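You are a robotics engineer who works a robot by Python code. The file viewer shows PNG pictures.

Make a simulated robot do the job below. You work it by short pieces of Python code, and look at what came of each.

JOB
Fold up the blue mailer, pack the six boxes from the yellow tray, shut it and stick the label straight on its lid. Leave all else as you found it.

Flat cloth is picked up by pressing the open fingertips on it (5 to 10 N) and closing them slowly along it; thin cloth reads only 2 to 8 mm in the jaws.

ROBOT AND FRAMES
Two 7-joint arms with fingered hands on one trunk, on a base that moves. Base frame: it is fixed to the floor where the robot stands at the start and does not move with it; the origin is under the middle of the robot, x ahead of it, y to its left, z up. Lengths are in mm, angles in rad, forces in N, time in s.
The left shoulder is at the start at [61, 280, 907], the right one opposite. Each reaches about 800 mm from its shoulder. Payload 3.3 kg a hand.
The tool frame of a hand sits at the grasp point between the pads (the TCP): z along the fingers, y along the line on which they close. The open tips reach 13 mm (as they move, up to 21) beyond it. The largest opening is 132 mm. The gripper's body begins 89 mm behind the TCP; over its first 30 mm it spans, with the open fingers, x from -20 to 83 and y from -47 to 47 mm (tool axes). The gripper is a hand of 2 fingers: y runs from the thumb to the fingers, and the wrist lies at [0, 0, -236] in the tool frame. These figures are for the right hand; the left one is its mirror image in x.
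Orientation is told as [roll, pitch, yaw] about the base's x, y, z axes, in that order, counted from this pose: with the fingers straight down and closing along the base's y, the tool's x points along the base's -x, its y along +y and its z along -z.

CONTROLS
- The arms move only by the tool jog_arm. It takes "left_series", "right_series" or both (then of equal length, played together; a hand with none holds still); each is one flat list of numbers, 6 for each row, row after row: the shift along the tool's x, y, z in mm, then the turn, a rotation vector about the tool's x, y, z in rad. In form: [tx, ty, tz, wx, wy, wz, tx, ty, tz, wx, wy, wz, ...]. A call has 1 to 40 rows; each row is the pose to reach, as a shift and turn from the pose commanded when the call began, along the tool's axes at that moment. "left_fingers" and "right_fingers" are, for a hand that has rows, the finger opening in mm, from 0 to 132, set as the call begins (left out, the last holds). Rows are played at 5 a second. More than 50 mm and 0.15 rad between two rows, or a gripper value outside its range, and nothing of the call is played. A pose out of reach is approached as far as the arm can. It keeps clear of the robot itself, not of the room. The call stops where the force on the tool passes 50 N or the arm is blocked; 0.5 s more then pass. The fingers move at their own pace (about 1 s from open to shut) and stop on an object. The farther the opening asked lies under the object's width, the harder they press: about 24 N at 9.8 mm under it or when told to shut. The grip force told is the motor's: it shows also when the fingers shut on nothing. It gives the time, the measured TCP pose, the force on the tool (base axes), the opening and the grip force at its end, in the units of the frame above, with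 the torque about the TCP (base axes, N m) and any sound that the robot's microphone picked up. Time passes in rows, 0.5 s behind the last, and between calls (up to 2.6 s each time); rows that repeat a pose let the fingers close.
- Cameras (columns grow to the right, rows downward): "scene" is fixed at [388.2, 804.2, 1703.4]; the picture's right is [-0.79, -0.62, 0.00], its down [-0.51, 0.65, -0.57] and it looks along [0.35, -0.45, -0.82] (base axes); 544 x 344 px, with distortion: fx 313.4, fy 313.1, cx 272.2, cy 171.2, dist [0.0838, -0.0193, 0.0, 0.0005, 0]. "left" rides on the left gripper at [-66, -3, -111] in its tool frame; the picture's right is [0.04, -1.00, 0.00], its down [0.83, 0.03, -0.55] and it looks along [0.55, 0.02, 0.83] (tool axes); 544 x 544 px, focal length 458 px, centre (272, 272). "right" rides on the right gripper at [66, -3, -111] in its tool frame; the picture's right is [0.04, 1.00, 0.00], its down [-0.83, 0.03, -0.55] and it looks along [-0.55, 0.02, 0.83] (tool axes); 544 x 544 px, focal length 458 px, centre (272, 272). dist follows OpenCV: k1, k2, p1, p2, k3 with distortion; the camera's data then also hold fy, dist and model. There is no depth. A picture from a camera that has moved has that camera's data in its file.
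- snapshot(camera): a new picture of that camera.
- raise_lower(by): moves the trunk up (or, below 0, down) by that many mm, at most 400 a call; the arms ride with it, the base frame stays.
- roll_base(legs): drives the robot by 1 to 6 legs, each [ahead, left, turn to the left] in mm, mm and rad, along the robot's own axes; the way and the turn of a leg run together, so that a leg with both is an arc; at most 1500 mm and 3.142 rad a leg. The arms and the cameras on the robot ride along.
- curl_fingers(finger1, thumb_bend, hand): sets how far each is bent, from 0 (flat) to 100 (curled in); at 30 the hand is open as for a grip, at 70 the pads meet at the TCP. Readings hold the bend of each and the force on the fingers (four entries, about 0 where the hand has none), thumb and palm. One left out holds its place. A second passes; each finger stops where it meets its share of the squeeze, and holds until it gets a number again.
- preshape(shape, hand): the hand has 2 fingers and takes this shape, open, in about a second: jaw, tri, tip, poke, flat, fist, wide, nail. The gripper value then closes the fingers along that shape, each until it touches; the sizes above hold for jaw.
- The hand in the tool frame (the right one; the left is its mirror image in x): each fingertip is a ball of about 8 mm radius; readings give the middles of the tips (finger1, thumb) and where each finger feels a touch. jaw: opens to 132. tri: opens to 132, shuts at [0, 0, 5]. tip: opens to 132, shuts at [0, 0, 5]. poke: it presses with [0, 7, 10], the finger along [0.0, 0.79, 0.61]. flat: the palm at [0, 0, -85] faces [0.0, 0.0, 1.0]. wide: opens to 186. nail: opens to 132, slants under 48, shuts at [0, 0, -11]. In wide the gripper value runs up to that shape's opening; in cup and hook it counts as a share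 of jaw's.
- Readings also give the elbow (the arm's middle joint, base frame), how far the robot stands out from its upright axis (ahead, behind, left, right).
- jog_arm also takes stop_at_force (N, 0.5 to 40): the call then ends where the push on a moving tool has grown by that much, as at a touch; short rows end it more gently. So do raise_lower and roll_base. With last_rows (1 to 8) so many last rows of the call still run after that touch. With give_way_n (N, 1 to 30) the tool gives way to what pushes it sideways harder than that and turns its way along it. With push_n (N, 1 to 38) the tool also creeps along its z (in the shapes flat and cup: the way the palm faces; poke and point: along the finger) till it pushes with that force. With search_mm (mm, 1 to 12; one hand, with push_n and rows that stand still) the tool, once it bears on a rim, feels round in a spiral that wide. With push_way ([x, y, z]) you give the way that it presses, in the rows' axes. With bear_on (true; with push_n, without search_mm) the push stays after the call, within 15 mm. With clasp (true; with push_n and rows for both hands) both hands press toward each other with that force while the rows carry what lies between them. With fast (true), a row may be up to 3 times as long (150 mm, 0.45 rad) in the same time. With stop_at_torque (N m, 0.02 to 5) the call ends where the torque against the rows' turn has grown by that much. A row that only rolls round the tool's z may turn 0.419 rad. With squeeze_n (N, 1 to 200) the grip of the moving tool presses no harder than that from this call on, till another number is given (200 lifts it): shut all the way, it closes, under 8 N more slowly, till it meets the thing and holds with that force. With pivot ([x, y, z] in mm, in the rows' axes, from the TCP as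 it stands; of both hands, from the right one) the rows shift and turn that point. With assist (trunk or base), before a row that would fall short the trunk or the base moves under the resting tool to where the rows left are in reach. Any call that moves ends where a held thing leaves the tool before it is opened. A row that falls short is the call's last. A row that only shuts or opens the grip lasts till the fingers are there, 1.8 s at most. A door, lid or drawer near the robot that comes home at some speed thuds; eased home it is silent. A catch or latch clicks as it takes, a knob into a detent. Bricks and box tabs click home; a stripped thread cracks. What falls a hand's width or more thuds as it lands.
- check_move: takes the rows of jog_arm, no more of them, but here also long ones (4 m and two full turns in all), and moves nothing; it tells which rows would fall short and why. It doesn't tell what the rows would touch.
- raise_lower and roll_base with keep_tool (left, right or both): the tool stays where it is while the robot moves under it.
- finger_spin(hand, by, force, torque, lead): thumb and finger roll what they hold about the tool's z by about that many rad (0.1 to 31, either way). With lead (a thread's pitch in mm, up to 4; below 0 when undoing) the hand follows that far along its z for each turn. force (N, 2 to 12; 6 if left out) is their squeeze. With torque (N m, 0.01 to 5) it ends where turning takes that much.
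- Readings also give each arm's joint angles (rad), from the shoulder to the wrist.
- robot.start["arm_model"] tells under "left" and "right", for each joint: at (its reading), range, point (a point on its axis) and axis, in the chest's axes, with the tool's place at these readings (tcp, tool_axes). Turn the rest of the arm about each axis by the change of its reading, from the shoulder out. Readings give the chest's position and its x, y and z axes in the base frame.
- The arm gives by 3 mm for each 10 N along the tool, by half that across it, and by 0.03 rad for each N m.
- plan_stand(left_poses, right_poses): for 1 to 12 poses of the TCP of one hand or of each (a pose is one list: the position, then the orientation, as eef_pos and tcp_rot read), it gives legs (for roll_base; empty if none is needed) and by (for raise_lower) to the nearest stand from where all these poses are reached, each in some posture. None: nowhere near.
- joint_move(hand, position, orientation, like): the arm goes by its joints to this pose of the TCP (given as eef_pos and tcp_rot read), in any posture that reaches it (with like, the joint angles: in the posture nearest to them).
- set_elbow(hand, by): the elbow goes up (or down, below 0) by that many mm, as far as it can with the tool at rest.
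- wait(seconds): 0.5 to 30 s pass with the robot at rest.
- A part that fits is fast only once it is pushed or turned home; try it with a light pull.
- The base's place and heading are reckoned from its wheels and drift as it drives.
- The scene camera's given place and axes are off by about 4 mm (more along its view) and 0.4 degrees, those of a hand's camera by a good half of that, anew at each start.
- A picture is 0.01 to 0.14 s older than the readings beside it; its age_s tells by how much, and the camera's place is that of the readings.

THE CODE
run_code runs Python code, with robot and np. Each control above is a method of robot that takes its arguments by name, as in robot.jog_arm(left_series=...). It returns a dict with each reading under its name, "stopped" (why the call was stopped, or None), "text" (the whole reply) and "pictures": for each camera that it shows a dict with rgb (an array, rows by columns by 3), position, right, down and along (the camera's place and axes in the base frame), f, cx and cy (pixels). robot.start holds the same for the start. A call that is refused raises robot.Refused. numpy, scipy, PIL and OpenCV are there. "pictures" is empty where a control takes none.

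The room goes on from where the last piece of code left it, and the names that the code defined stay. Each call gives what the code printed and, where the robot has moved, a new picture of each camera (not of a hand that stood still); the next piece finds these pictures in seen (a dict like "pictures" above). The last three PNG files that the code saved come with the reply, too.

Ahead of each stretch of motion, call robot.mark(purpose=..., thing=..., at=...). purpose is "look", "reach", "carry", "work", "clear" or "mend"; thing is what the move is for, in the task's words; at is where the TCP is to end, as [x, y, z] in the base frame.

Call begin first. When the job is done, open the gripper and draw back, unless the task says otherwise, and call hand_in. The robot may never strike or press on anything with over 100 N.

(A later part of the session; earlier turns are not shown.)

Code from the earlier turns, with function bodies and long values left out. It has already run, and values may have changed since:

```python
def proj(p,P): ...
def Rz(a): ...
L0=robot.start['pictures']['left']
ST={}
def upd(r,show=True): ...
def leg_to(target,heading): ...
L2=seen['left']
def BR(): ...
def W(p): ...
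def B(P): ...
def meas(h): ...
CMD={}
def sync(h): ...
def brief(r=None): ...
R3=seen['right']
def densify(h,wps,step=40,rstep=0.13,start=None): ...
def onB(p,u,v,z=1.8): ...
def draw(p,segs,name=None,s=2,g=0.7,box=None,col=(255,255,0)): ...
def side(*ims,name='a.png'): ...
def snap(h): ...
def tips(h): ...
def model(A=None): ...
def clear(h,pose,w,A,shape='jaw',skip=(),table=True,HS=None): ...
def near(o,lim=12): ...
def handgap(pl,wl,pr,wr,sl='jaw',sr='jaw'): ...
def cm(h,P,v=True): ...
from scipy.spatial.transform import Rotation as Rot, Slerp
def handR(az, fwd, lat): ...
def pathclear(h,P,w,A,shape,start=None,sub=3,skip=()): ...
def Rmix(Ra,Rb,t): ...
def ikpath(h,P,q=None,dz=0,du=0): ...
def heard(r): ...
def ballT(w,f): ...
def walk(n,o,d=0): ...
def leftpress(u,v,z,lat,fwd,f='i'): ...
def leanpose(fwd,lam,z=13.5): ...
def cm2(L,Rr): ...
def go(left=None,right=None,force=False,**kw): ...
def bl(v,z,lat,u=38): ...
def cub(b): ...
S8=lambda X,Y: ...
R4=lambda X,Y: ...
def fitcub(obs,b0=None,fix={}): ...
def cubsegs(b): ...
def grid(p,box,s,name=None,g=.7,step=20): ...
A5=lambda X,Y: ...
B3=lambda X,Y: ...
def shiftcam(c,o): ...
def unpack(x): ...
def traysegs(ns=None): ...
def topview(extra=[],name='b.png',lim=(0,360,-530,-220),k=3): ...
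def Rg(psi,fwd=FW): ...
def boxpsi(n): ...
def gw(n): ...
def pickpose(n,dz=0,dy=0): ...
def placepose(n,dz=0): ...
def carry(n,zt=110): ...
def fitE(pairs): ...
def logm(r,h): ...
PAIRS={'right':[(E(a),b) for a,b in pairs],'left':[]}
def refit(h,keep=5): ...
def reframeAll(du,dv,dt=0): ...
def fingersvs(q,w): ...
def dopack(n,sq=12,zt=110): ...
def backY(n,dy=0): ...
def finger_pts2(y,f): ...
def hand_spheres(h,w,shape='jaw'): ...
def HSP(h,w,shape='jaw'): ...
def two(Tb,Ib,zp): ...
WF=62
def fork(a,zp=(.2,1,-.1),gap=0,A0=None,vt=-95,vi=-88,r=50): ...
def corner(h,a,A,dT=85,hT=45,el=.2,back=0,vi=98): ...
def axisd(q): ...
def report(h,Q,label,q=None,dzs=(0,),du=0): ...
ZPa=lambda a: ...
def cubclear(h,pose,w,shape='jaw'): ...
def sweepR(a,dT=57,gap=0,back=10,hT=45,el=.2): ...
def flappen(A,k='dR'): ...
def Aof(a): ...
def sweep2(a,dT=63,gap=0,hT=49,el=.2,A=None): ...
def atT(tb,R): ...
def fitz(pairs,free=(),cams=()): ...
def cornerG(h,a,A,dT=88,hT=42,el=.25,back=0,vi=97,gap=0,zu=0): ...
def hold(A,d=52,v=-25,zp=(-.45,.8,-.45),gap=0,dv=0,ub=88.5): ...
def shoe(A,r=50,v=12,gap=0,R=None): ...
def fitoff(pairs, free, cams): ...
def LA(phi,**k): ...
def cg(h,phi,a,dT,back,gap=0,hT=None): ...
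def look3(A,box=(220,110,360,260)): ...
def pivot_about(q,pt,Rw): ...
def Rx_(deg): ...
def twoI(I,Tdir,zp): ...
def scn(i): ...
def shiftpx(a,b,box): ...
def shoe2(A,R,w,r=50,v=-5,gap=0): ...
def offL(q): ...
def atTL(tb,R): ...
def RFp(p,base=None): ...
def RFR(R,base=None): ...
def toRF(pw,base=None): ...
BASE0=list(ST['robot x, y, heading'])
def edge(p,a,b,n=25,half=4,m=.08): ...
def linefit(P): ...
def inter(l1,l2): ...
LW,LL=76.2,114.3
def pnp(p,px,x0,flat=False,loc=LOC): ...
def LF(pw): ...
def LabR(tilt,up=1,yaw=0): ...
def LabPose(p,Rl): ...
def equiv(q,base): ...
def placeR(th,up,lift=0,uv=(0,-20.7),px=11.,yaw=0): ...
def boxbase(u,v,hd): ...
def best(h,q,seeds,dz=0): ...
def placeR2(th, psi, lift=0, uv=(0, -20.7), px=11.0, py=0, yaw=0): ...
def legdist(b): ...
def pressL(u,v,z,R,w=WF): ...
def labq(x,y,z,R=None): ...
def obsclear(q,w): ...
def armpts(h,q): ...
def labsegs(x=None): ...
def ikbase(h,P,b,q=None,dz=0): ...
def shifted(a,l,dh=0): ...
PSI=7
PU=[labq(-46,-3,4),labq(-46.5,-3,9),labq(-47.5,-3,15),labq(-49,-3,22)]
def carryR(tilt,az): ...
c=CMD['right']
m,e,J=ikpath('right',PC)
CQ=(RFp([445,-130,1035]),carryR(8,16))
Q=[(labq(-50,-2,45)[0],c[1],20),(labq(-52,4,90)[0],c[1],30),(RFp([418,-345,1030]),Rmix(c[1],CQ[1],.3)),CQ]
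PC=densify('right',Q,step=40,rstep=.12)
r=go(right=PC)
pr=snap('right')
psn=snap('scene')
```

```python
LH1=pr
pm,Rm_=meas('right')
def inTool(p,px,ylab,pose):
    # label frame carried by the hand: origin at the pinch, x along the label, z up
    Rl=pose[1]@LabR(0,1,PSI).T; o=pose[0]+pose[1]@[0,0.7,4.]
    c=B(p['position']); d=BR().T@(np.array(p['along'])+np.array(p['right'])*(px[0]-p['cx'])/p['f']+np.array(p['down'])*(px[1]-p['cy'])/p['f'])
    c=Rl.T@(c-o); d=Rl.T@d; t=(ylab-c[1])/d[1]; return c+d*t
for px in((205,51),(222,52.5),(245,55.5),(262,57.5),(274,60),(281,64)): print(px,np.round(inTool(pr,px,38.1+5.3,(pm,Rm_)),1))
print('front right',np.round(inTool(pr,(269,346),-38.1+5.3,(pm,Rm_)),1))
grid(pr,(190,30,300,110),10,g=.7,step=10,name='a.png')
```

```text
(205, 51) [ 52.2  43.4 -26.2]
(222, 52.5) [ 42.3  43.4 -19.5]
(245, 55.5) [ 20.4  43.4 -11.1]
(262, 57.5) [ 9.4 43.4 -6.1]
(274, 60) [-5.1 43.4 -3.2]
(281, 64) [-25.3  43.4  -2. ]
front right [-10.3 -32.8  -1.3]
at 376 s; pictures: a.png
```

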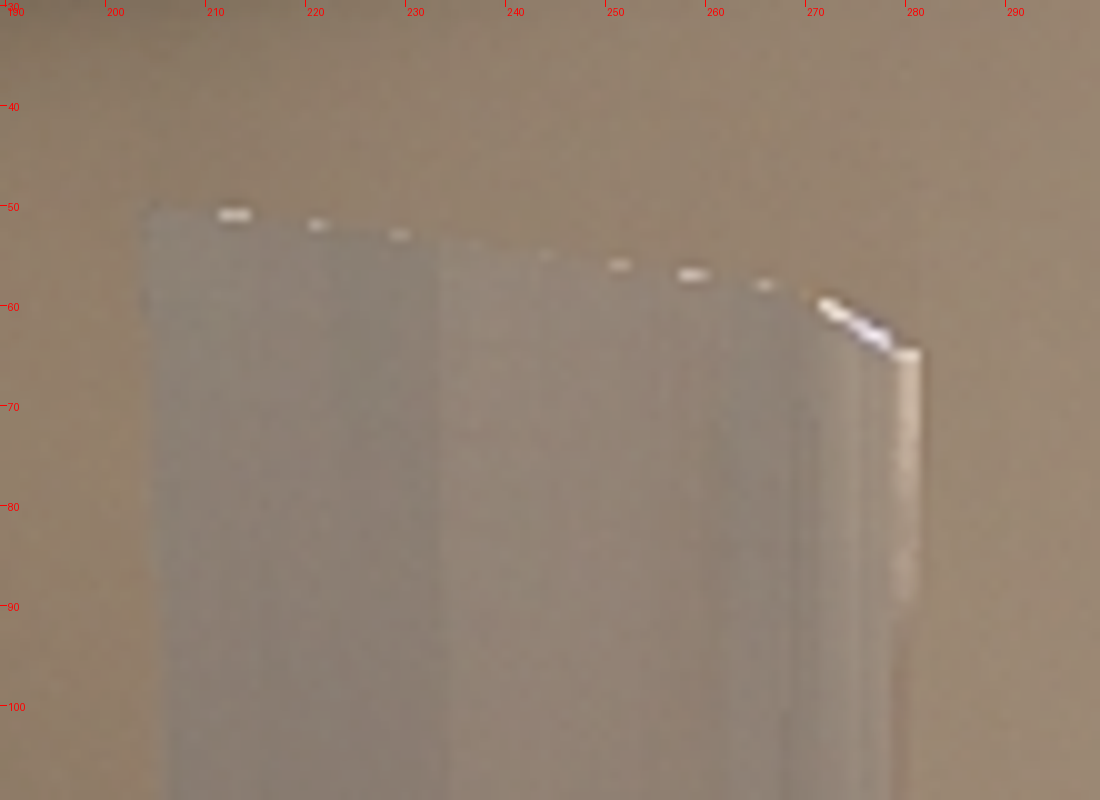

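```python
ZL=72.3; VL=-20.7
def pinchq(u,z,tau,v=VL-5.3,yaw=0):
    R=Rz(np.radians(yaw))@Rot.from_rotvec([0,np.radians(tau),0]).as_matrix()@LabR(0,1,PSI); return (np.array([u,v,z])-R@[0,.7,4.],R)
def braceq(tau=38,w=14,u=-88.5,v=-26,z=56,yaw=8):
    R=Rz(np.radians(yaw))@Rot.from_rotvec([0,np.radians(tau),0]).as_matrix()@LabR(0,1,PSI); return (np.array([u,v,z])-R@ballT(w,'i'),R)
A=LA(-.5,tuck=88,dL=90,dR=90)
RQ=[pinchq(-18,ZL+80,25),pinchq(-40,ZL+36,25),pinchq(-75,ZL+36,30),braceq()]
for q in RQ: print(np.round(q[0]),near(clear('right',q,14,A),25))
RW=handR(0,6,-38)
LQ=[pressL(50,VL,ZL+40,RW),pressL(46,VL,ZL+8,RW),pressL(-52,VL,ZL+8,RW)]
for q in LQ: print(np.round(q[0]),near(clear('left',q,WF,A),12))
print(handgap(LQ[0],WF,RQ[0],0),handgap(LQ[1],WF,RQ[1],0),handgap(LQ[2],WF,RQ[3],14))
for a,l,dh in((-170,60,-12),(-190,140,-16),(-200,150,-20),(-190,110,-16),(-210,170,-22),(-200,120,-12),(-220,150,-28),(-170,120,-8)):
    pw=np.array([BASE0[0],BASE0[1],0])+Rz(BASE0[2])@[a,l,0]; b=[pw[0],pw[1],BASE0[2]+np.radians(dh)]
    P=[equiv(q,b) for q in densify('right',RQ,start=RQ[0])]; m,e,J=ikpath('right',P[:1]*3+P,ST['right_joint angles']); rr=np.array(robot.start['arm_model']['right']['range']); J=np.array(J[3:]); mr=np.minimum(J-rr[:,0],rr[:,1]-J).min()
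    P2=[equiv(q,b) for q in densify('left',LQ,start=LQ[0])]; m2,e2,J2=ikpath('left',P2[:1]*3+P2,[1.4,.4,-1.8,1.3,-.8,.3,1.2])
    print((a,l,dh),'leg',legdist(b),'axis',min(axisd(q) for q in P),'R',round(mr,2),e,np.round(J[0],1),'L',m2,e2,np.round(J2[3],1))
```

```text
[-22. -26. 153.] {}
[-44. -26. 109.] {'F': (5.5, 'tmid'), 'lid': (8.8, 'tmid'), 'tuck': (8.8, 'tmid')}
[-79. -26. 110.] {'F': (12.3, 'ttip'), 'lid': (15.3, 'ttip'), 'tuck': (15.3, 'ttip')}
[-102.  -28.   47.] {'F': (0.0, 'ftip'), 'tuck': (6.9, 'ftip'), 'lid': (11.1, 'fdist'), 'table': (22.9, 'tprox')}
[ 47. -49. 140.] {}
[ 43. -49. 108.] {'lid': (-1.4, 'ttip')}
[-55. -49. 108.] {'lid': (-0.6, 'ttip')}
(28.3, 'cam', 'fprox') (39.0, 'cam', 'fprox') (26.5, 'ttip', 'fdist')
(-170, 60, -12) leg 49 axis 174 R 0.0 0.0 [ 0.2 -0.4 -1.1  1.6  1.3 -0.6 -0.4] L 0.57 0.0 [ 1.5  0.2 -1.7  1.  -0.9  0.4  0.9]
(-190, 140, -16) leg 29 axis 217 R 0.21 0.0 [ 0.3 -0.2 -1.1  1.7  1.2 -0.8 -0.3] L 0.29 0.0 [ 1.5 -0.1 -1.9  0.6 -0.7  0.6  1. ]
(-200, 150, -20) leg 31 axis 231 R 0.19 0.0 [ 0.6 -0.1 -1.3  1.6  1.1 -1.   0.1] L 0.38 0.0 [ 1.5 -0.  -1.8  0.6 -0.8  0.6  0.9]
(-190, 110, -16) leg 38 axis 206 R 0.13 0.0 [ 0.3 -0.3 -1.1  1.6  1.2 -0.8 -0.3] L 0.44 0.0 [ 1.5  0.1 -1.7  0.7 -0.8  0.5  0.9]
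(-210, 170, -22) leg 35 axis 249 R 0.27 0.0 [ 0.7  0.  -1.4  1.6  0.9 -1.1  0.3] L 0.32 0.0 [ 1.5 -0.1 -2.   0.5 -0.7  0.7  1. ]
(-200, 120, -12) leg 50 axis 219 R 0.15 0.0 [ 0.3 -0.2 -1.   1.7  1.2 -0.7 -0.4] L 0.18 0.0 [ 1.5 -0.2 -2.2  0.4 -0.4  0.9  1.2]
(-220, 150, -28) leg 52 axis 249 R 0.29 0.0 [ 0.7 -0.1 -1.4  1.4  0.7 -1.   0.5] L 0.6 0.0 [ 1.5  0.3 -1.7  0.9 -0.9  0.4  0.9]
(-170, 120, -8) leg 32 axis 191 R 0.11 0.0 [ 0.1 -0.3 -0.9  1.9  1.2 -0.6 -0.6] L 0.13 0.0 [ 1.6 -0.3 -2.1  0.5 -0.5  0.8  1.1]
at 376 s; pictures: none, as the robot has not moved
```

```python
pw=np.array([BASE0[0],BASE0[1],0])+Rz(BASE0[2])@[-220,160,0]; BT=[pw[0],pw[1],BASE0[2]+np.radians(-28)]
print(np.round(BT,2),legdist(BT))
foot=np.array([[300,300],[300,-300],[-310,-300],[-310,300],[300,300]]); FP=np.c_[(Rz(BT[2])[:2,:2]@foot.T).T+BT[:2],np.zeros(5)]; print(np.round(FP))
ims=[draw(p,[B(FP)],s=1,g=.8) for p in (L0,L2,R3)]+[draw(snap('scene'),[B(FP)],s=1)]
side(*ims)
leg=leg_to(BT[:2],BT[2]); print(leg)
```

```text
[133.84 642.21  -0.66] 47
[[ 555.  696.    0.]
 [ 187.  221.    0.]
 [-295.  595.    0.]
 [  72. 1069.    0.]
 [ 555.  696.    0.]]
[-283.0491865601373, 789.8135047125872, -0.4916921905584123]
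at 376 s; pictures: none, as the robot has not moved
```

View /a.png

```text
The path /a.png does not exist. Please provide a valid path.
```

```python
side(*ims,name='f.png')
```

```text
at 376 s; pictures: none, as the robot has not moved
```

```python
side(*ims[:2],name='f1.png'); side(*ims[2:],name='f2.png')
```

```text
at 376 s; pictures: f1.png, f2.png
```

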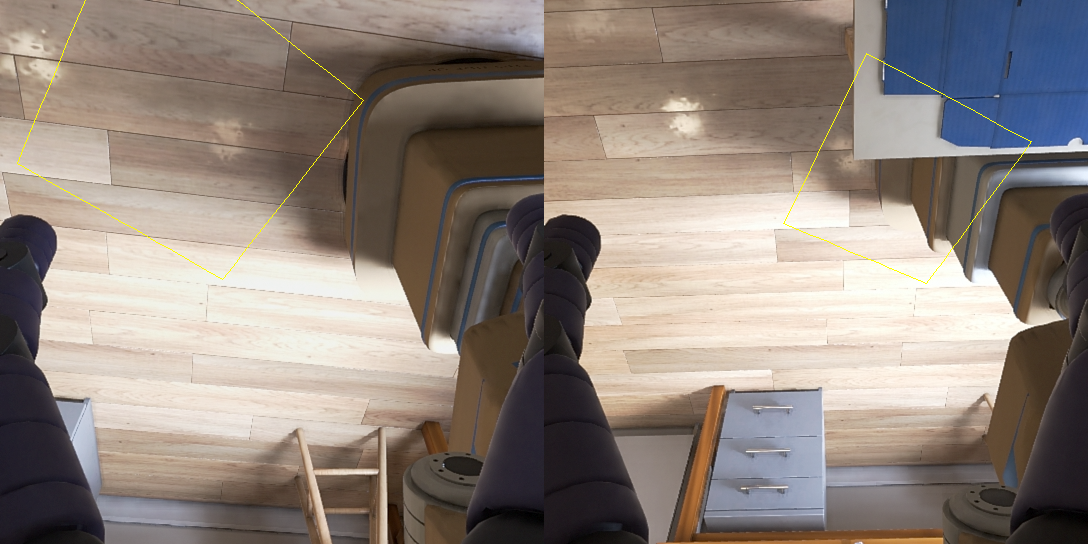

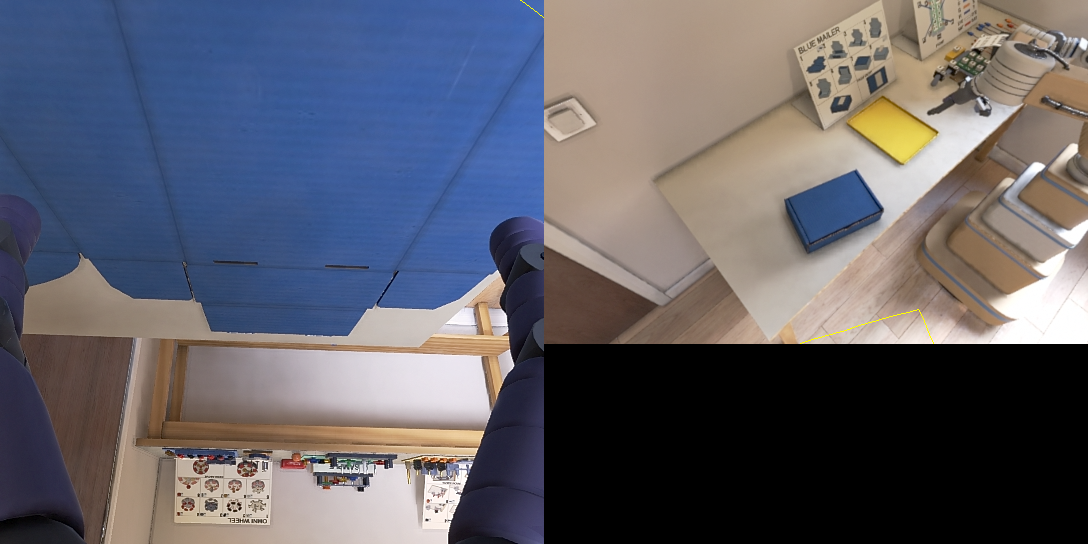

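```python
tgt=np.array([BT[0],BT[1],0])+Rz(BT[2])@toRF(ST['right_eef_pos'])
robot.mark(purpose='carry',thing='label',at=tgt.tolist())
r=robot.roll_base(legs=[leg]); upd(r,False); sync('left'); sync('right'); PAIRS['left']=[]; PAIRS['right']=[]
brief(r); print(ST['robot x, y, heading'])
psn=snap('scene'); pr=snap('right'); pl=snap('left')
side(draw(pl,model(A),s=1,g=.55),draw(psn,model(A),s=4,box=(220,130,400,280)),draw(pr,model(A),s=1,g=.6))
```

```text
left  p [-47.55 137.97 161.7 ] z [0.51, -0.13, -0.85] y [-0.23, -0.97, 0.01] F [0.54 0.03 0.4 ] w 62.0 g 0.1 ff [0.0, 0.0, 0.0, 0.0, 0.0, 0.0]
      q [1.82, 0.66, -1.92, 2.19, -1.24, -0.52, 1.49] tips [[-0.2, 39.2, 4.8], [-0.8, -38.7, 4.1]] jaw [51.0, 51.0]
right p [-127.48 -229.83  210.2 ] z [0.99, 0.05, -0.14] y [0.14, 0.01, 0.99] F [-0.66  0.25 -0.8 ] w 0.0 g 14.0 ff [11.6, 0.0, 0.1, 0.0, 11.6, 0.0]
      q [0.57, 0.58, -1.6, 2.25, 1.32, -0.69, 0.06] tips [[0.2, 6.0, 3.9], [0.1, -5.1, 2.9]] jaw [71.0, 72.0]
t 380.7 stopped None ['right_touch: [[-0.3, 1.0, 4.6], [-1.1, 1.1, 3.4]]', 'stops so far: 1']
[133.2, 648.7, -0.659]
at 381 s; pictures: scene, right, left, a.png
```

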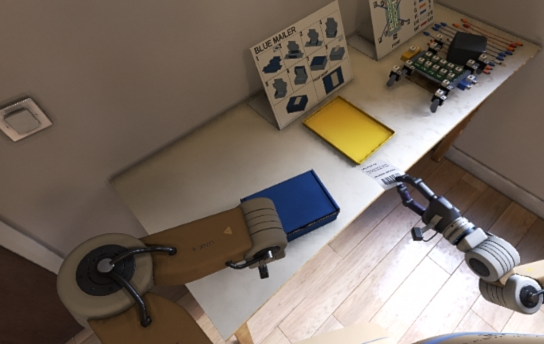

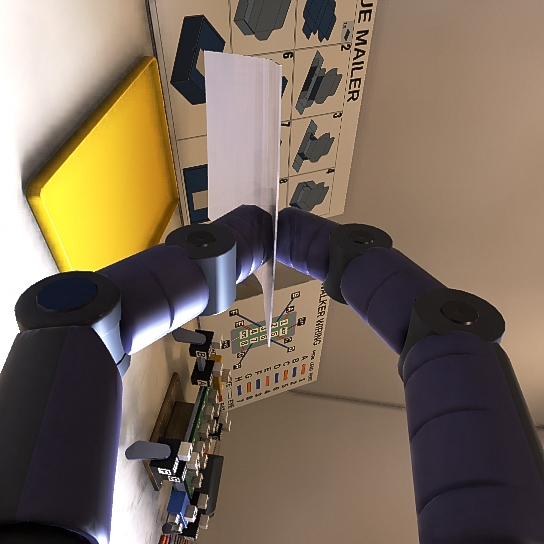

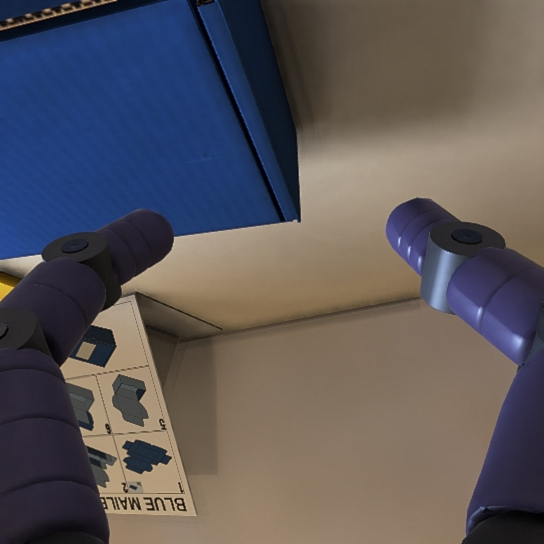

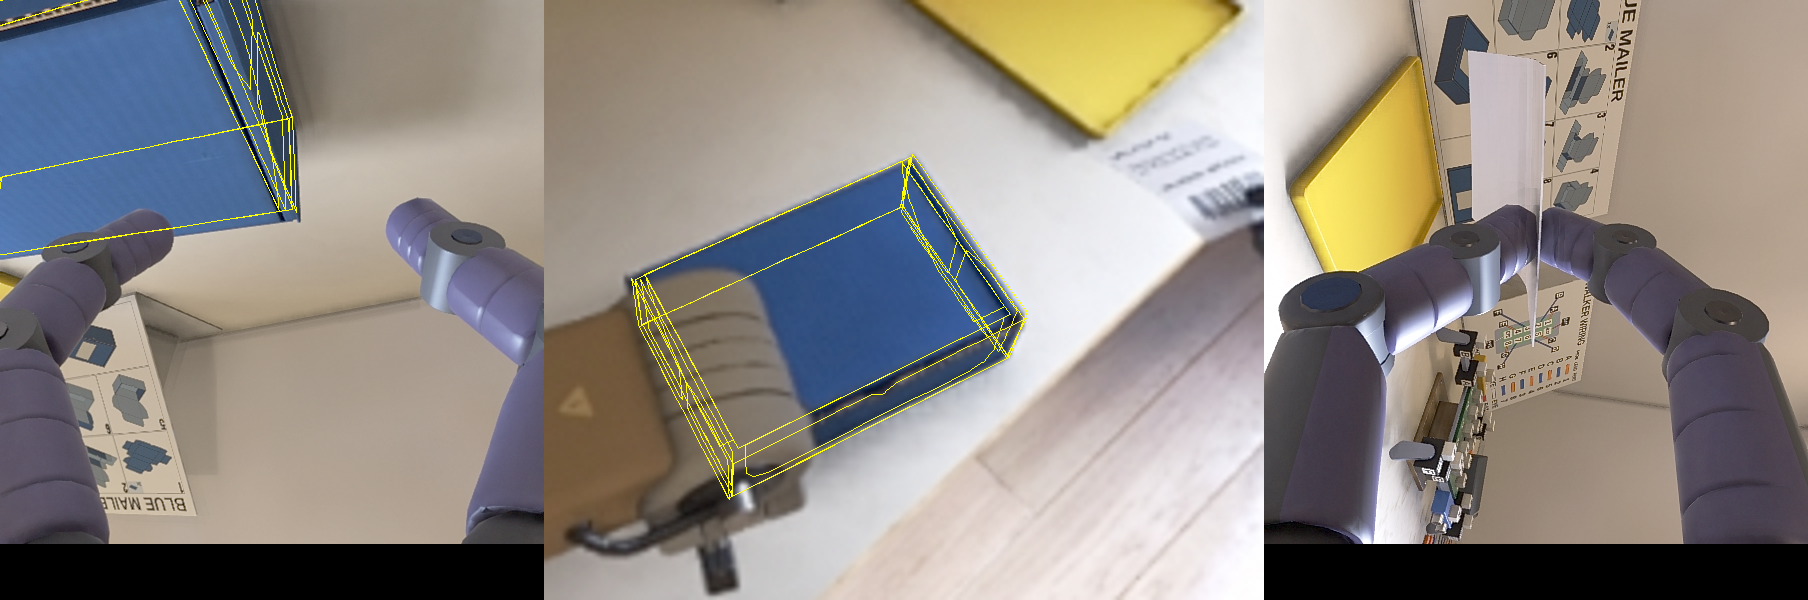

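```python
def bline(p,a,b,z,**k):
    E=edge(p,a,b,**k); P=np.array([onB(p,*e,z=z) for e in E])[:,:2]; c,d,res=linefit(P); keep=np.abs(res)<max(.3,2*res.std()); c,d,res=linefit(P[keep]); ang=np.degrees(np.arctan2(d[1],d[0])); ang=(ang+45)%90-45
    return np.round(c,1).tolist(),round(float(ang),2),round(float(res.std()),2)
print('back edge',bline(pl,(175,236.5),(280,224),73.5),bline(pl,(0,259),(42,253.5),73.5))
a1=onB(pl,20,256.4,z=73.5); a2=onB(pl,270,225,z=73.5); print(a1,a2,np.degrees(np.arctan2(*(a2-a1)[[0,1]])))
print('lid left',bline(pl,(193,2),(281,222),72.5,half=3),'wall outer',bline(pl,(216,2),(300,221),75,half=3))
print('lid front',bline(pl,(2,39),(150,4),72,half=3))
print('corner',onB(pl,300,221.5,z=75),onB(pl,297,135,z=0))
grid(pl,(0,0,330,280),4,g=.6,name='a.png')
```

```text
back edge ([87.6, 71.0], -1.8, 0.11) ([82.9, -86.0], -1.4, 0.13)
[ 82.32 -86.43  73.5 ] [89.99 99.54 73.5 ] 2.361756844973924
lid left ([-8.7, 112.5], -2.36, 0.37) wall outer ([-3.6, 121.4], -1.64, 0.07)
lid front ([-65.9, 69.5], -1.62, 0.02)
corner [ 88.65 119.53  75.  ] [ 94.94 118.81   0.  ]
at 381 s; pictures: a.png
```

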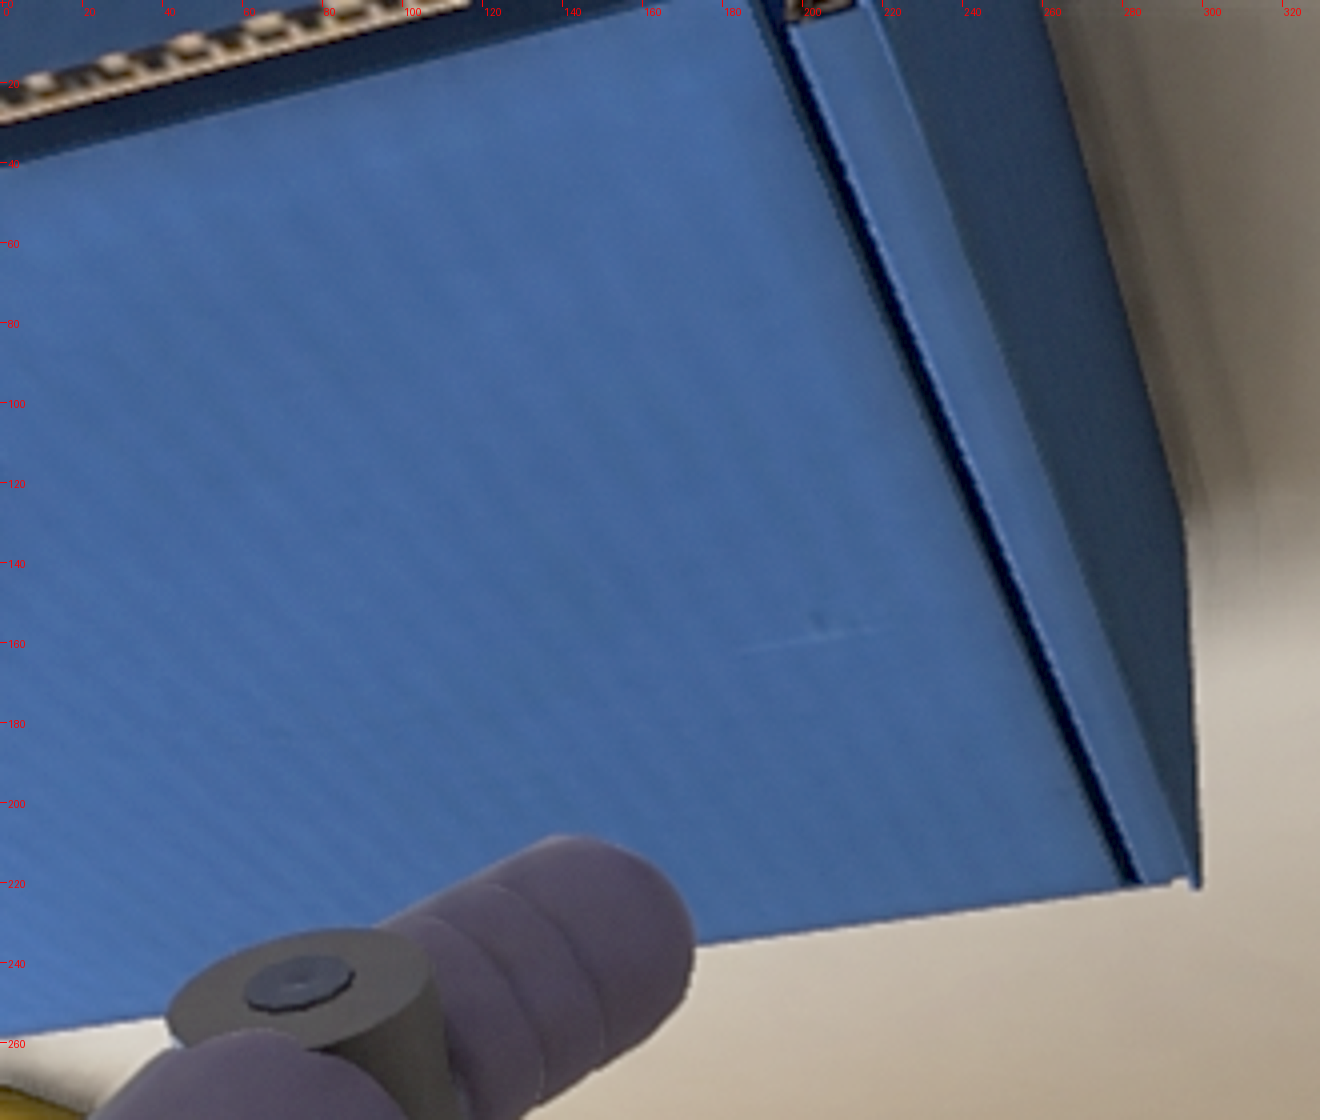

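```python
reframeAll(7,0,np.radians(-1.7)); OFFL=np.zeros(3); OFFR=np.array([-1.8,-4.8,0])
def offR(q): return (q[0]+OFFR,q[1])
def labelpts(q,droop=33):
    Rl=q[1]@LabR(0,1,PSI).T; o=q[0]+q[1]@[0,.7,4.]; s=np.linspace(0,1,9)
    return np.array([o+Rl@[97*t,y,-droop*t**1.5] for t in s for y in np.linspace(-32.8,43.4,6)])
def labgap(qr,ql):
    S,n=hand_spheres('left',WF,'jaw'); P=S[:,:3]@ql[1].T+ql[0]; return round(float((np.linalg.norm(P[:,None]-labelpts(qr)[None],axis=2)-S[:,3:4]).min()),1)
HR=offR(pinchq(-19,ZL+86,25)); HL=pressL(62,VL+12,ZL+58,RW)
cr,cl=CMD['right'],CMD['left']
PR=densify('right',[(HR[0]+[-25,-50,28],Rmix(cr[1],HR[1],.8),32),(HR[0]+[-4,-8,8],HR[1],22),(HR[0],HR[1],8)],rstep=.1)
PL=densify('left',[(HL[0]+[-25,70,12],Rmix(cl[1],HL[1],.75)),HL],step=26,rstep=.1)
n=max(len(PL),len(PR)); PL=PL+[PL[-1]]*(n-len(PL)); PR=PR+[PR[-1]]*(n-len(PR))
print(n,ikpath('left',PL)[:2],ikpath('right',PR)[:2],min(handgap(a,WF,b,0) for a,b in zip(PL,PR)),min(labgap(b,a) for a,b in zip(PL,PR)),min(labelpts(b)[:,2].min() for b in PR)-ZL,pathclear('left',PL,WF,A,'jaw'))
print(np.round(labelpts(HR)[-6:],1))
cm2(PL,PR)
```

```text
11 (0.33, 0.0) (0.25, 0.0) (51.6, 'cam', 'fprox') 24.4 15.097871638942735 (47.5, ('lid', 'ttip', 8))
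[[ 53.2 -63.6  87.4]
 [ 53.2 -48.4  87.4]
 [ 53.2 -33.1  87.4]
 [ 53.2 -17.9  87.4]
 [ 53.2  -2.6  87.4]
 [ 53.2  12.6  87.4]]
check both: every row is in reach
left fingertips at the last pose, as now bent (base frame): [[641.0, 332.0, 1000.0], [673.0, 385.0, 953.0]]
right fingertips at the last pose, as now bent (base frame): [[592.0, 401.0, 985.0], [587.0, 403.0, 976.0]]
at 381 s; pictures: scene
```

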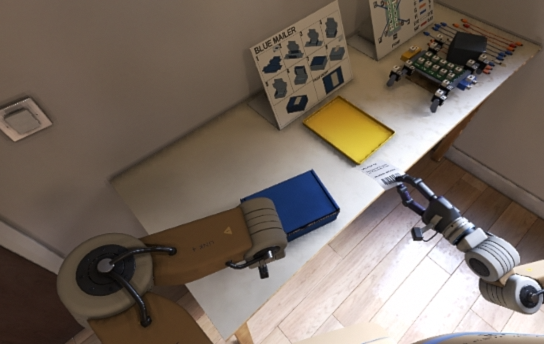

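```python
PR=[(q[0]+[0,0,5*min(1,(i+1)/5)],q[1]) for i,q in enumerate(PR)]
robot.mark(purpose='carry',thing='label',at=W(PR[-1][0]).tolist())
r=go(left=PL,right=PR)
psn=snap('scene'); pr=snap('right'); pl=snap('left')
tgtseg=[np.array([[-LL/2,VL-LW/2,ZL],[LL/2,VL-LW/2,ZL],[LL/2,VL+LW/2,ZL],[-LL/2,VL+LW/2,ZL],[-LL/2,VL-LW/2,ZL]])]
side(draw(pl,model(A)[3:4]+tgtseg,s=2,g=.6),draw(pr,[s+OFFR for s in model(A)[3:4]+tgtseg],s=1,g=.6))
```

```text
left  p [ 56.11 -35.09 157.8 ] z [0.09, -0.61, -0.79] y [-0.06, -0.79, 0.61] F [-0.76  0.85 -0.4 ] w 62.0 g 0.0 ff [0.0, 0.0, 0.0, 0.1, 0.0, 0.0]
      q [1.58, 0.25, -1.78, 0.8, -0.83, 0.51, 0.93] tips [[-0.2, 39.2, 4.8], [-0.8, -38.7, 4.1]] jaw [51.0, 51.0]
right p [-24.96 -31.18 165.2 ] z [0.9, 0.12, -0.42] y [0.43, 0.0, 0.9] F [ 0.85 -0.81 -0.4 ] w 0.0 g 14.2 ff [11.4, 0.0, 0.1, 0.0, 11.4, 0.0]
      q [0.67, -0.13, -1.33, 1.48, 0.81, -1.03, 0.34] tips [[0.2, 6.0, 3.9], [0.1, -5.1, 2.9]] jaw [71.0, 72.0]
t 384.1 stopped None ['right_touch: [[0.3, 1.2, 4.1], [0.5, 0.5, 4.1]]', "left joints allow a turn about the tool's z of: [4.538, -2.618]", "right joints allow a turn about the tool's z of: [0.0, -4.538]", 'stops so far: 1']
at 384 s; pictures: scene, right, left, a.png
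```

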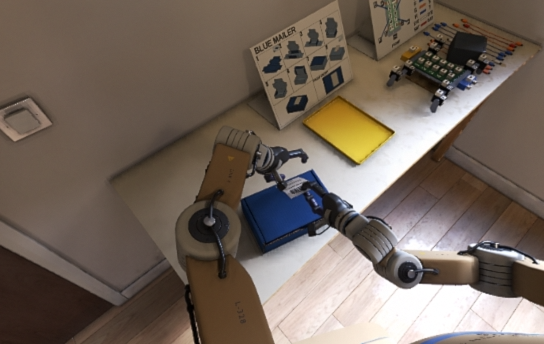

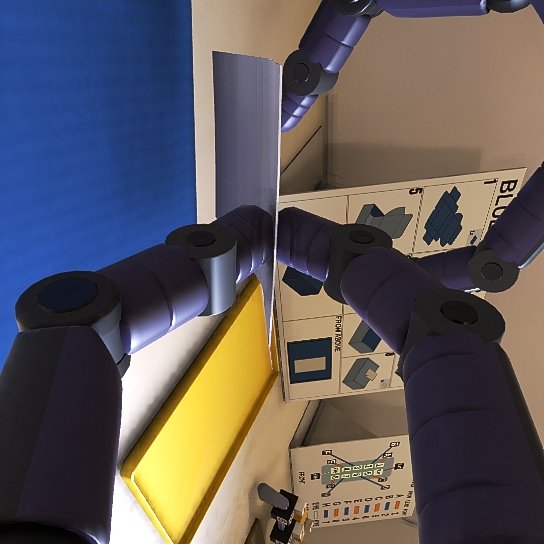

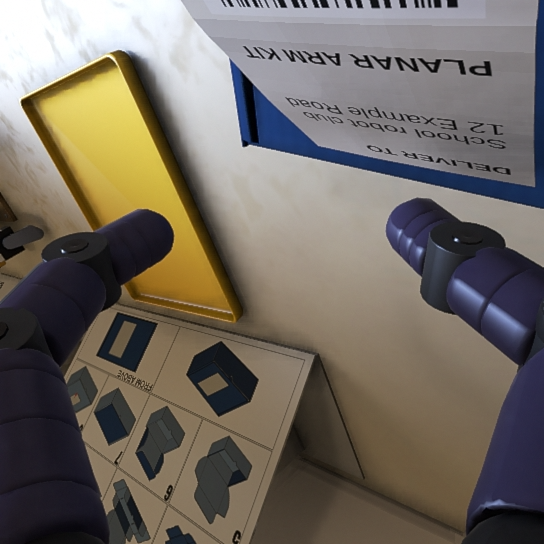

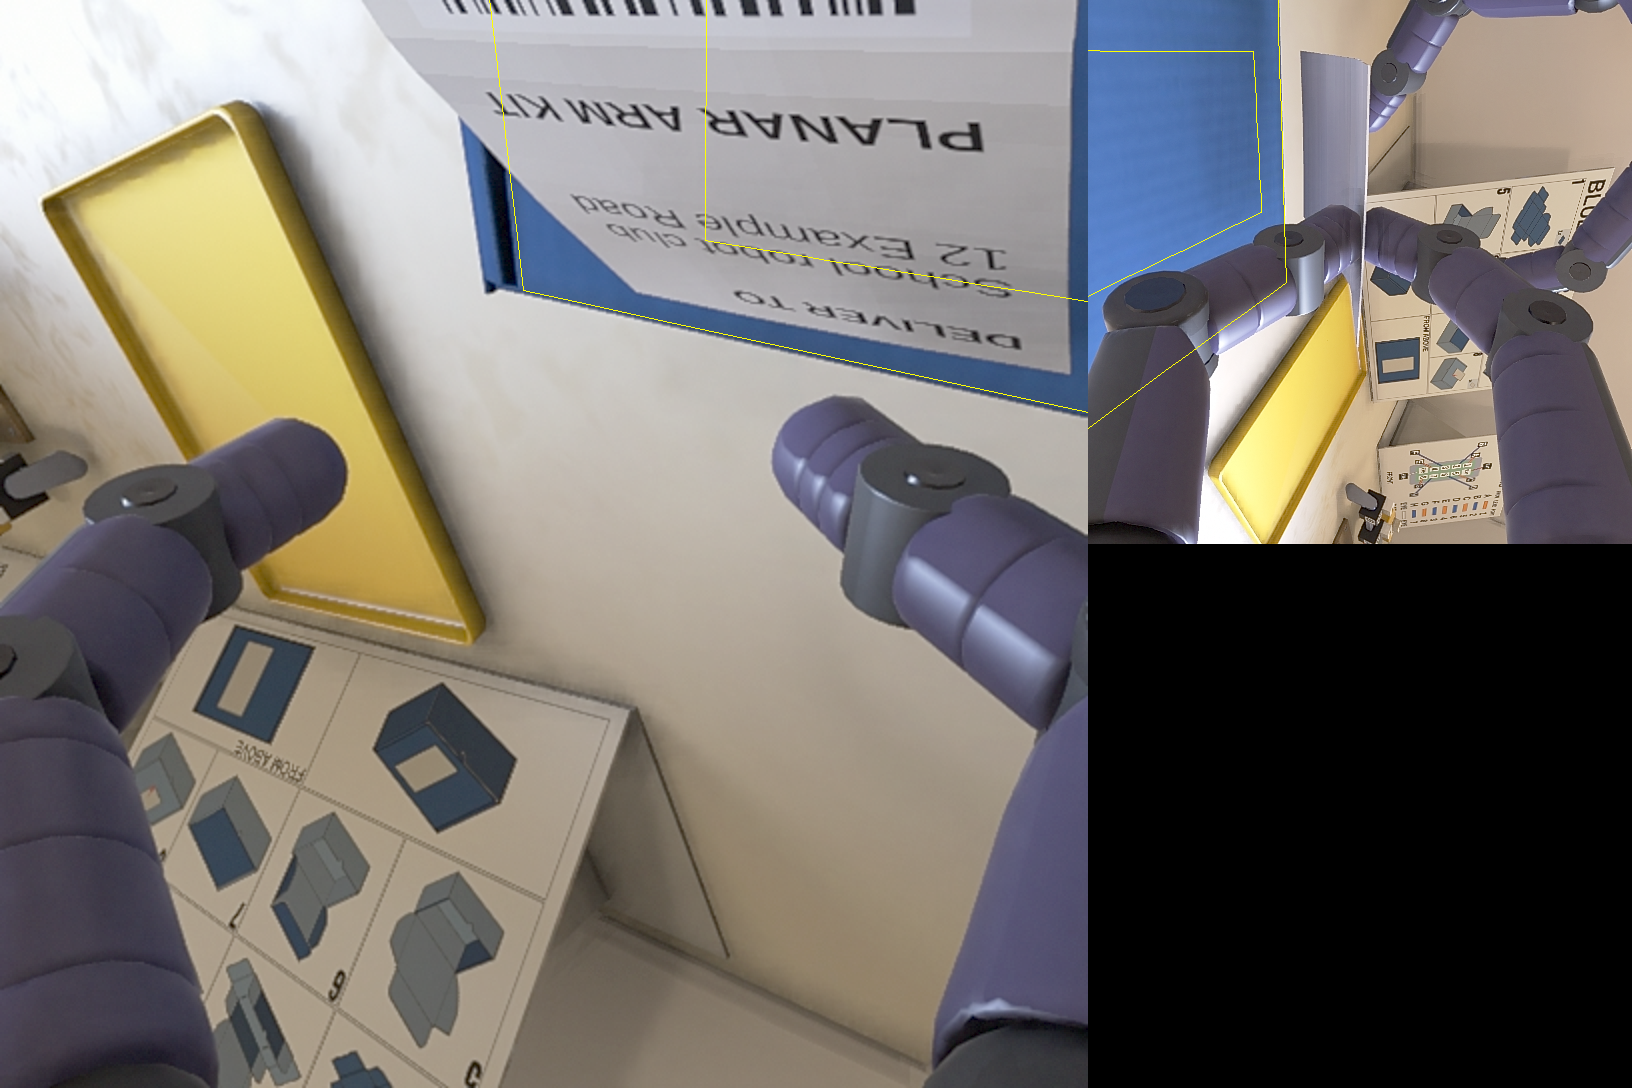

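```python
HV=(pl,pr)
fe=linefit(edge(pl,(318,146),(535,187),half=3)); le=linefit(edge(pl,(535,187),(537,150),half=3,n=12)); re=linefit(edge(pl,(318,146),(285,115),half=3,n=12))
cL=inter(fe,le); cRr=inter(fe,re); print(cL,cRr,fe[2].std())
print('back edge',bline(pl,(262,147),(543,207),73.5,half=3))
for z in (88,92,96,100):
    a,b=onB(pl,*cRr,z=z),onB(pl,*cL,z=z); print(z,np.round(a,1),np.round(b,1),'w %.1f'%np.linalg.norm(a-b),'yaw %.2f'%np.degrees(np.arctan2(-(b-a)[0],(b-a)[1])),'mid',np.round((a+b)/2,1))
print('box right corner',np.round(onB(pl,243,146,z=75),1),np.round(onB(pl,259,146,z=73),1))
# right camera
for z in (88,92,96,100): print('R far-left',z,np.round(onB(pr,213,52,z=z),1))
print('R back edge',bline(pr,(191,5),(197,218),73.5,half=3))
fr=linefit(edge(pr,(213,53),(217,215),half=3))
for z in (92,96): 
    a,b=onB(pr,*(fr[0]-fr[1]*70),z=z),onB(pr,*(fr[0]+fr[1]*70),z=z); d=b-a; print('R far edge',z,np.round(a,1),np.round(b,1),(np.degrees(np.arctan2(d[1],d[0]))+45)%90-45)
print(np.round(labelpts(meas('right'))[[-6,-1]],1))
print('left thumb',np.round(tips('left')[1],1),proj(pr,W(tips('left')[1])),proj(pr,W(tips('left')[1]+OFFR)))
grid(pr,(180,20,340,150),6,g=.6,name='a.png',step=10)
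```

```text
[534.57 187.58] [319.36 147.1 ] 0.3902798723027862
back edge ([77.5, -37.3], -0.01, 0.03)
88 [ 63.7 -65.3  88. ] [62.7 15.6 88. ] w 80.9 yaw 0.74 mid [ 63.2 -24.8  88. ]
92 [ 61.6 -62.6  92. ] [60.6 16.1 92. ] w 78.7 yaw 0.74 mid [ 61.1 -23.2  92. ]
96 [ 59.5 -60.   96. ] [58.5 16.6 96. ] w 76.6 yaw 0.74 mid [ 59.  -21.7  96. ]
100 [ 57.4 -57.3 100. ] [ 56.4  17.1 100. ] w 74.4 yaw 0.74 mid [ 56.9 -20.1 100. ]
box right corner [  78.4 -120.3   75. ] [  77.6 -111.2   73. ]
R far-left 88 [70.4 13.2 88. ]
R far-left 92 [63.8 13.4 92. ]
R far-left 96 [57.3 13.6 96. ]
R far-left 100 [ 50.7  13.8 100. ]
R back edge ([74.8, -16.2], -0.34, 0.13)
R far edge 92 [ 64.6 -57.9  92. ] [63.5  8.5 92. ] 0.9451001505635759
R far edge 96 [ 58.1 -55.4  96. ] [57.   8.8 96. ] 0.945100150563519
[[ 52.6 -63.8  93.1]
 [ 52.6  12.4  92.7]]
left thumb [ 58.   -6.9 131. ] [[284.92 109.68]] [[282.61 121.86]]
at 384 s; pictures: a.png
```

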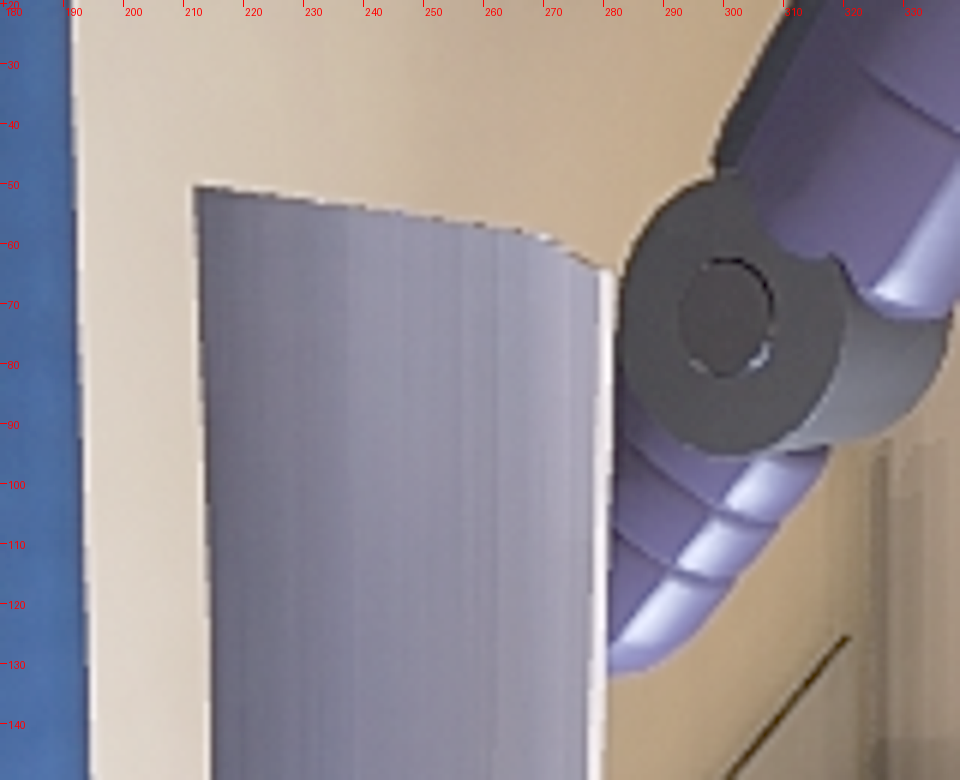

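```python
cr=CMD['right']; pin0=cr[0]+cr[1]@[0,.7,4.]; far0=np.array([58.7,-21.5,96.5])+[-2.7,-3.5,0]
c1=pivot_about(cr,far0,Rz(np.radians(-.9))); pin1=c1[0]+c1[1]@[0,.7,4.]; d0=far0-pin1; print(np.round(pin1,1),np.round(d0,1),np.linalg.norm(d0[[0,2]]))
sh=np.array([-.7,1.0,0]); H0_=-d0[2]; ch=np.linalg.norm(d0[[0,2]])
def at(dz,H=None):
    o=sh+[0,0,dz]
    if H is not None: o=o+[d0[0]-np.sqrt(ch**2-H**2),0,H-H0_]
    return (c1[0]+o,c1[1])
PR=[at(-7),at(-14),at(-19.5),at(-23.3)]+[at(-23.3,H) for H in (62,55,48,42,38)]
print([np.round(q[0]+q[1]@[0,.7,4.],1).tolist() for q in PR],near(clear('right',(PR[-1][0]-[-2.7,-3.5,0],PR[-1][1]),0,A),14))
L1=pressL(47,VL,ZL+24,RW)
PL=[(CMD['left'][0]*(1-t)+L1[0]*t,RW) for t in (.05,.15,.27,.4,.53,.66,.79,.91,1)]
print(min(handgap(a,WF,b,0) for a,b in zip(PL,PR)))
robot.mark(purpose='carry',thing='label',at=W(PR[-1][0]).tolist())
r=go(left=PL,right=PR)
psn=snap('scene'); pr=snap('right'); pl=snap('left')
side(draw(pl,model(A)[3:4]+tgtseg,s=2,g=.6),draw(pr,[s+OFFR for s in model(A)[3:4]+tgtseg],s=1,g=.6))
```

```text
[-20.9 -29.6 163.3] [ 76.9   4.6 -66.8] 101.8480470872377
[[-21.6, -28.6, 156.3], [-21.6, -28.6, 149.3], [-21.6, -28.6, 143.8], [-21.6, -28.6, 140.0], [-25.5, -28.6, 135.2], [-30.4, -28.6, 128.2], [-34.5, -28.6, 121.2], [-37.5, -28.6, 115.2], [-39.2, -28.6, 111.2]] {'F': (7.0, 'tprox'), 'lid': (12.0, 'tmid'), 'tuck': (12.0, 'tmid')}
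(45.1, 'cam', 'fprox')
left  p [ 43.45 -47.84 124.3 ] z [0.09, -0.61, -0.79] y [-0.06, -0.79, 0.61] F [-0.   -0.45  0.2 ] w 62.0 g 0.1 ff [0.0, 0.0, 0.0, 0.1, 0.0, 0.0]
      q [1.5, 0.25, -1.75, 0.84, -0.78, 0.42, 0.93] tips [[-0.2, 39.2, 4.8], [-0.8, -38.7, 4.1]] jaw [51.0, 51.0]
right p [-42.89 -28.79 111.7 ] z [0.9, 0.1, -0.42] y [0.43, -0.0, 0.9] F [ 0.8  -0.05 -0.3 ] w 0.0 g 14.3 ff [11.5, 0.1, 0.0, 0.0, 11.4, 0.0]
      q [0.6, -0.13, -1.43, 1.39, 0.86, -0.92, 0.42] tips [[0.2, 6.0, 3.9], [0.1, -5.1, 2.9]] jaw [71.0, 72.0]
t 386.3 stopped None ['right_touch: [[0.5, 1.0, 4.4], [0.3, 0.8, 3.9]]', "left joints allow a turn about the tool's z of: [4.538, -3.142]", "right joints allow a turn about the tool's z of: [0.0, -4.189]", 'stops so far: 1']
at 386 s; pictures: scene, right, left, a.png
```

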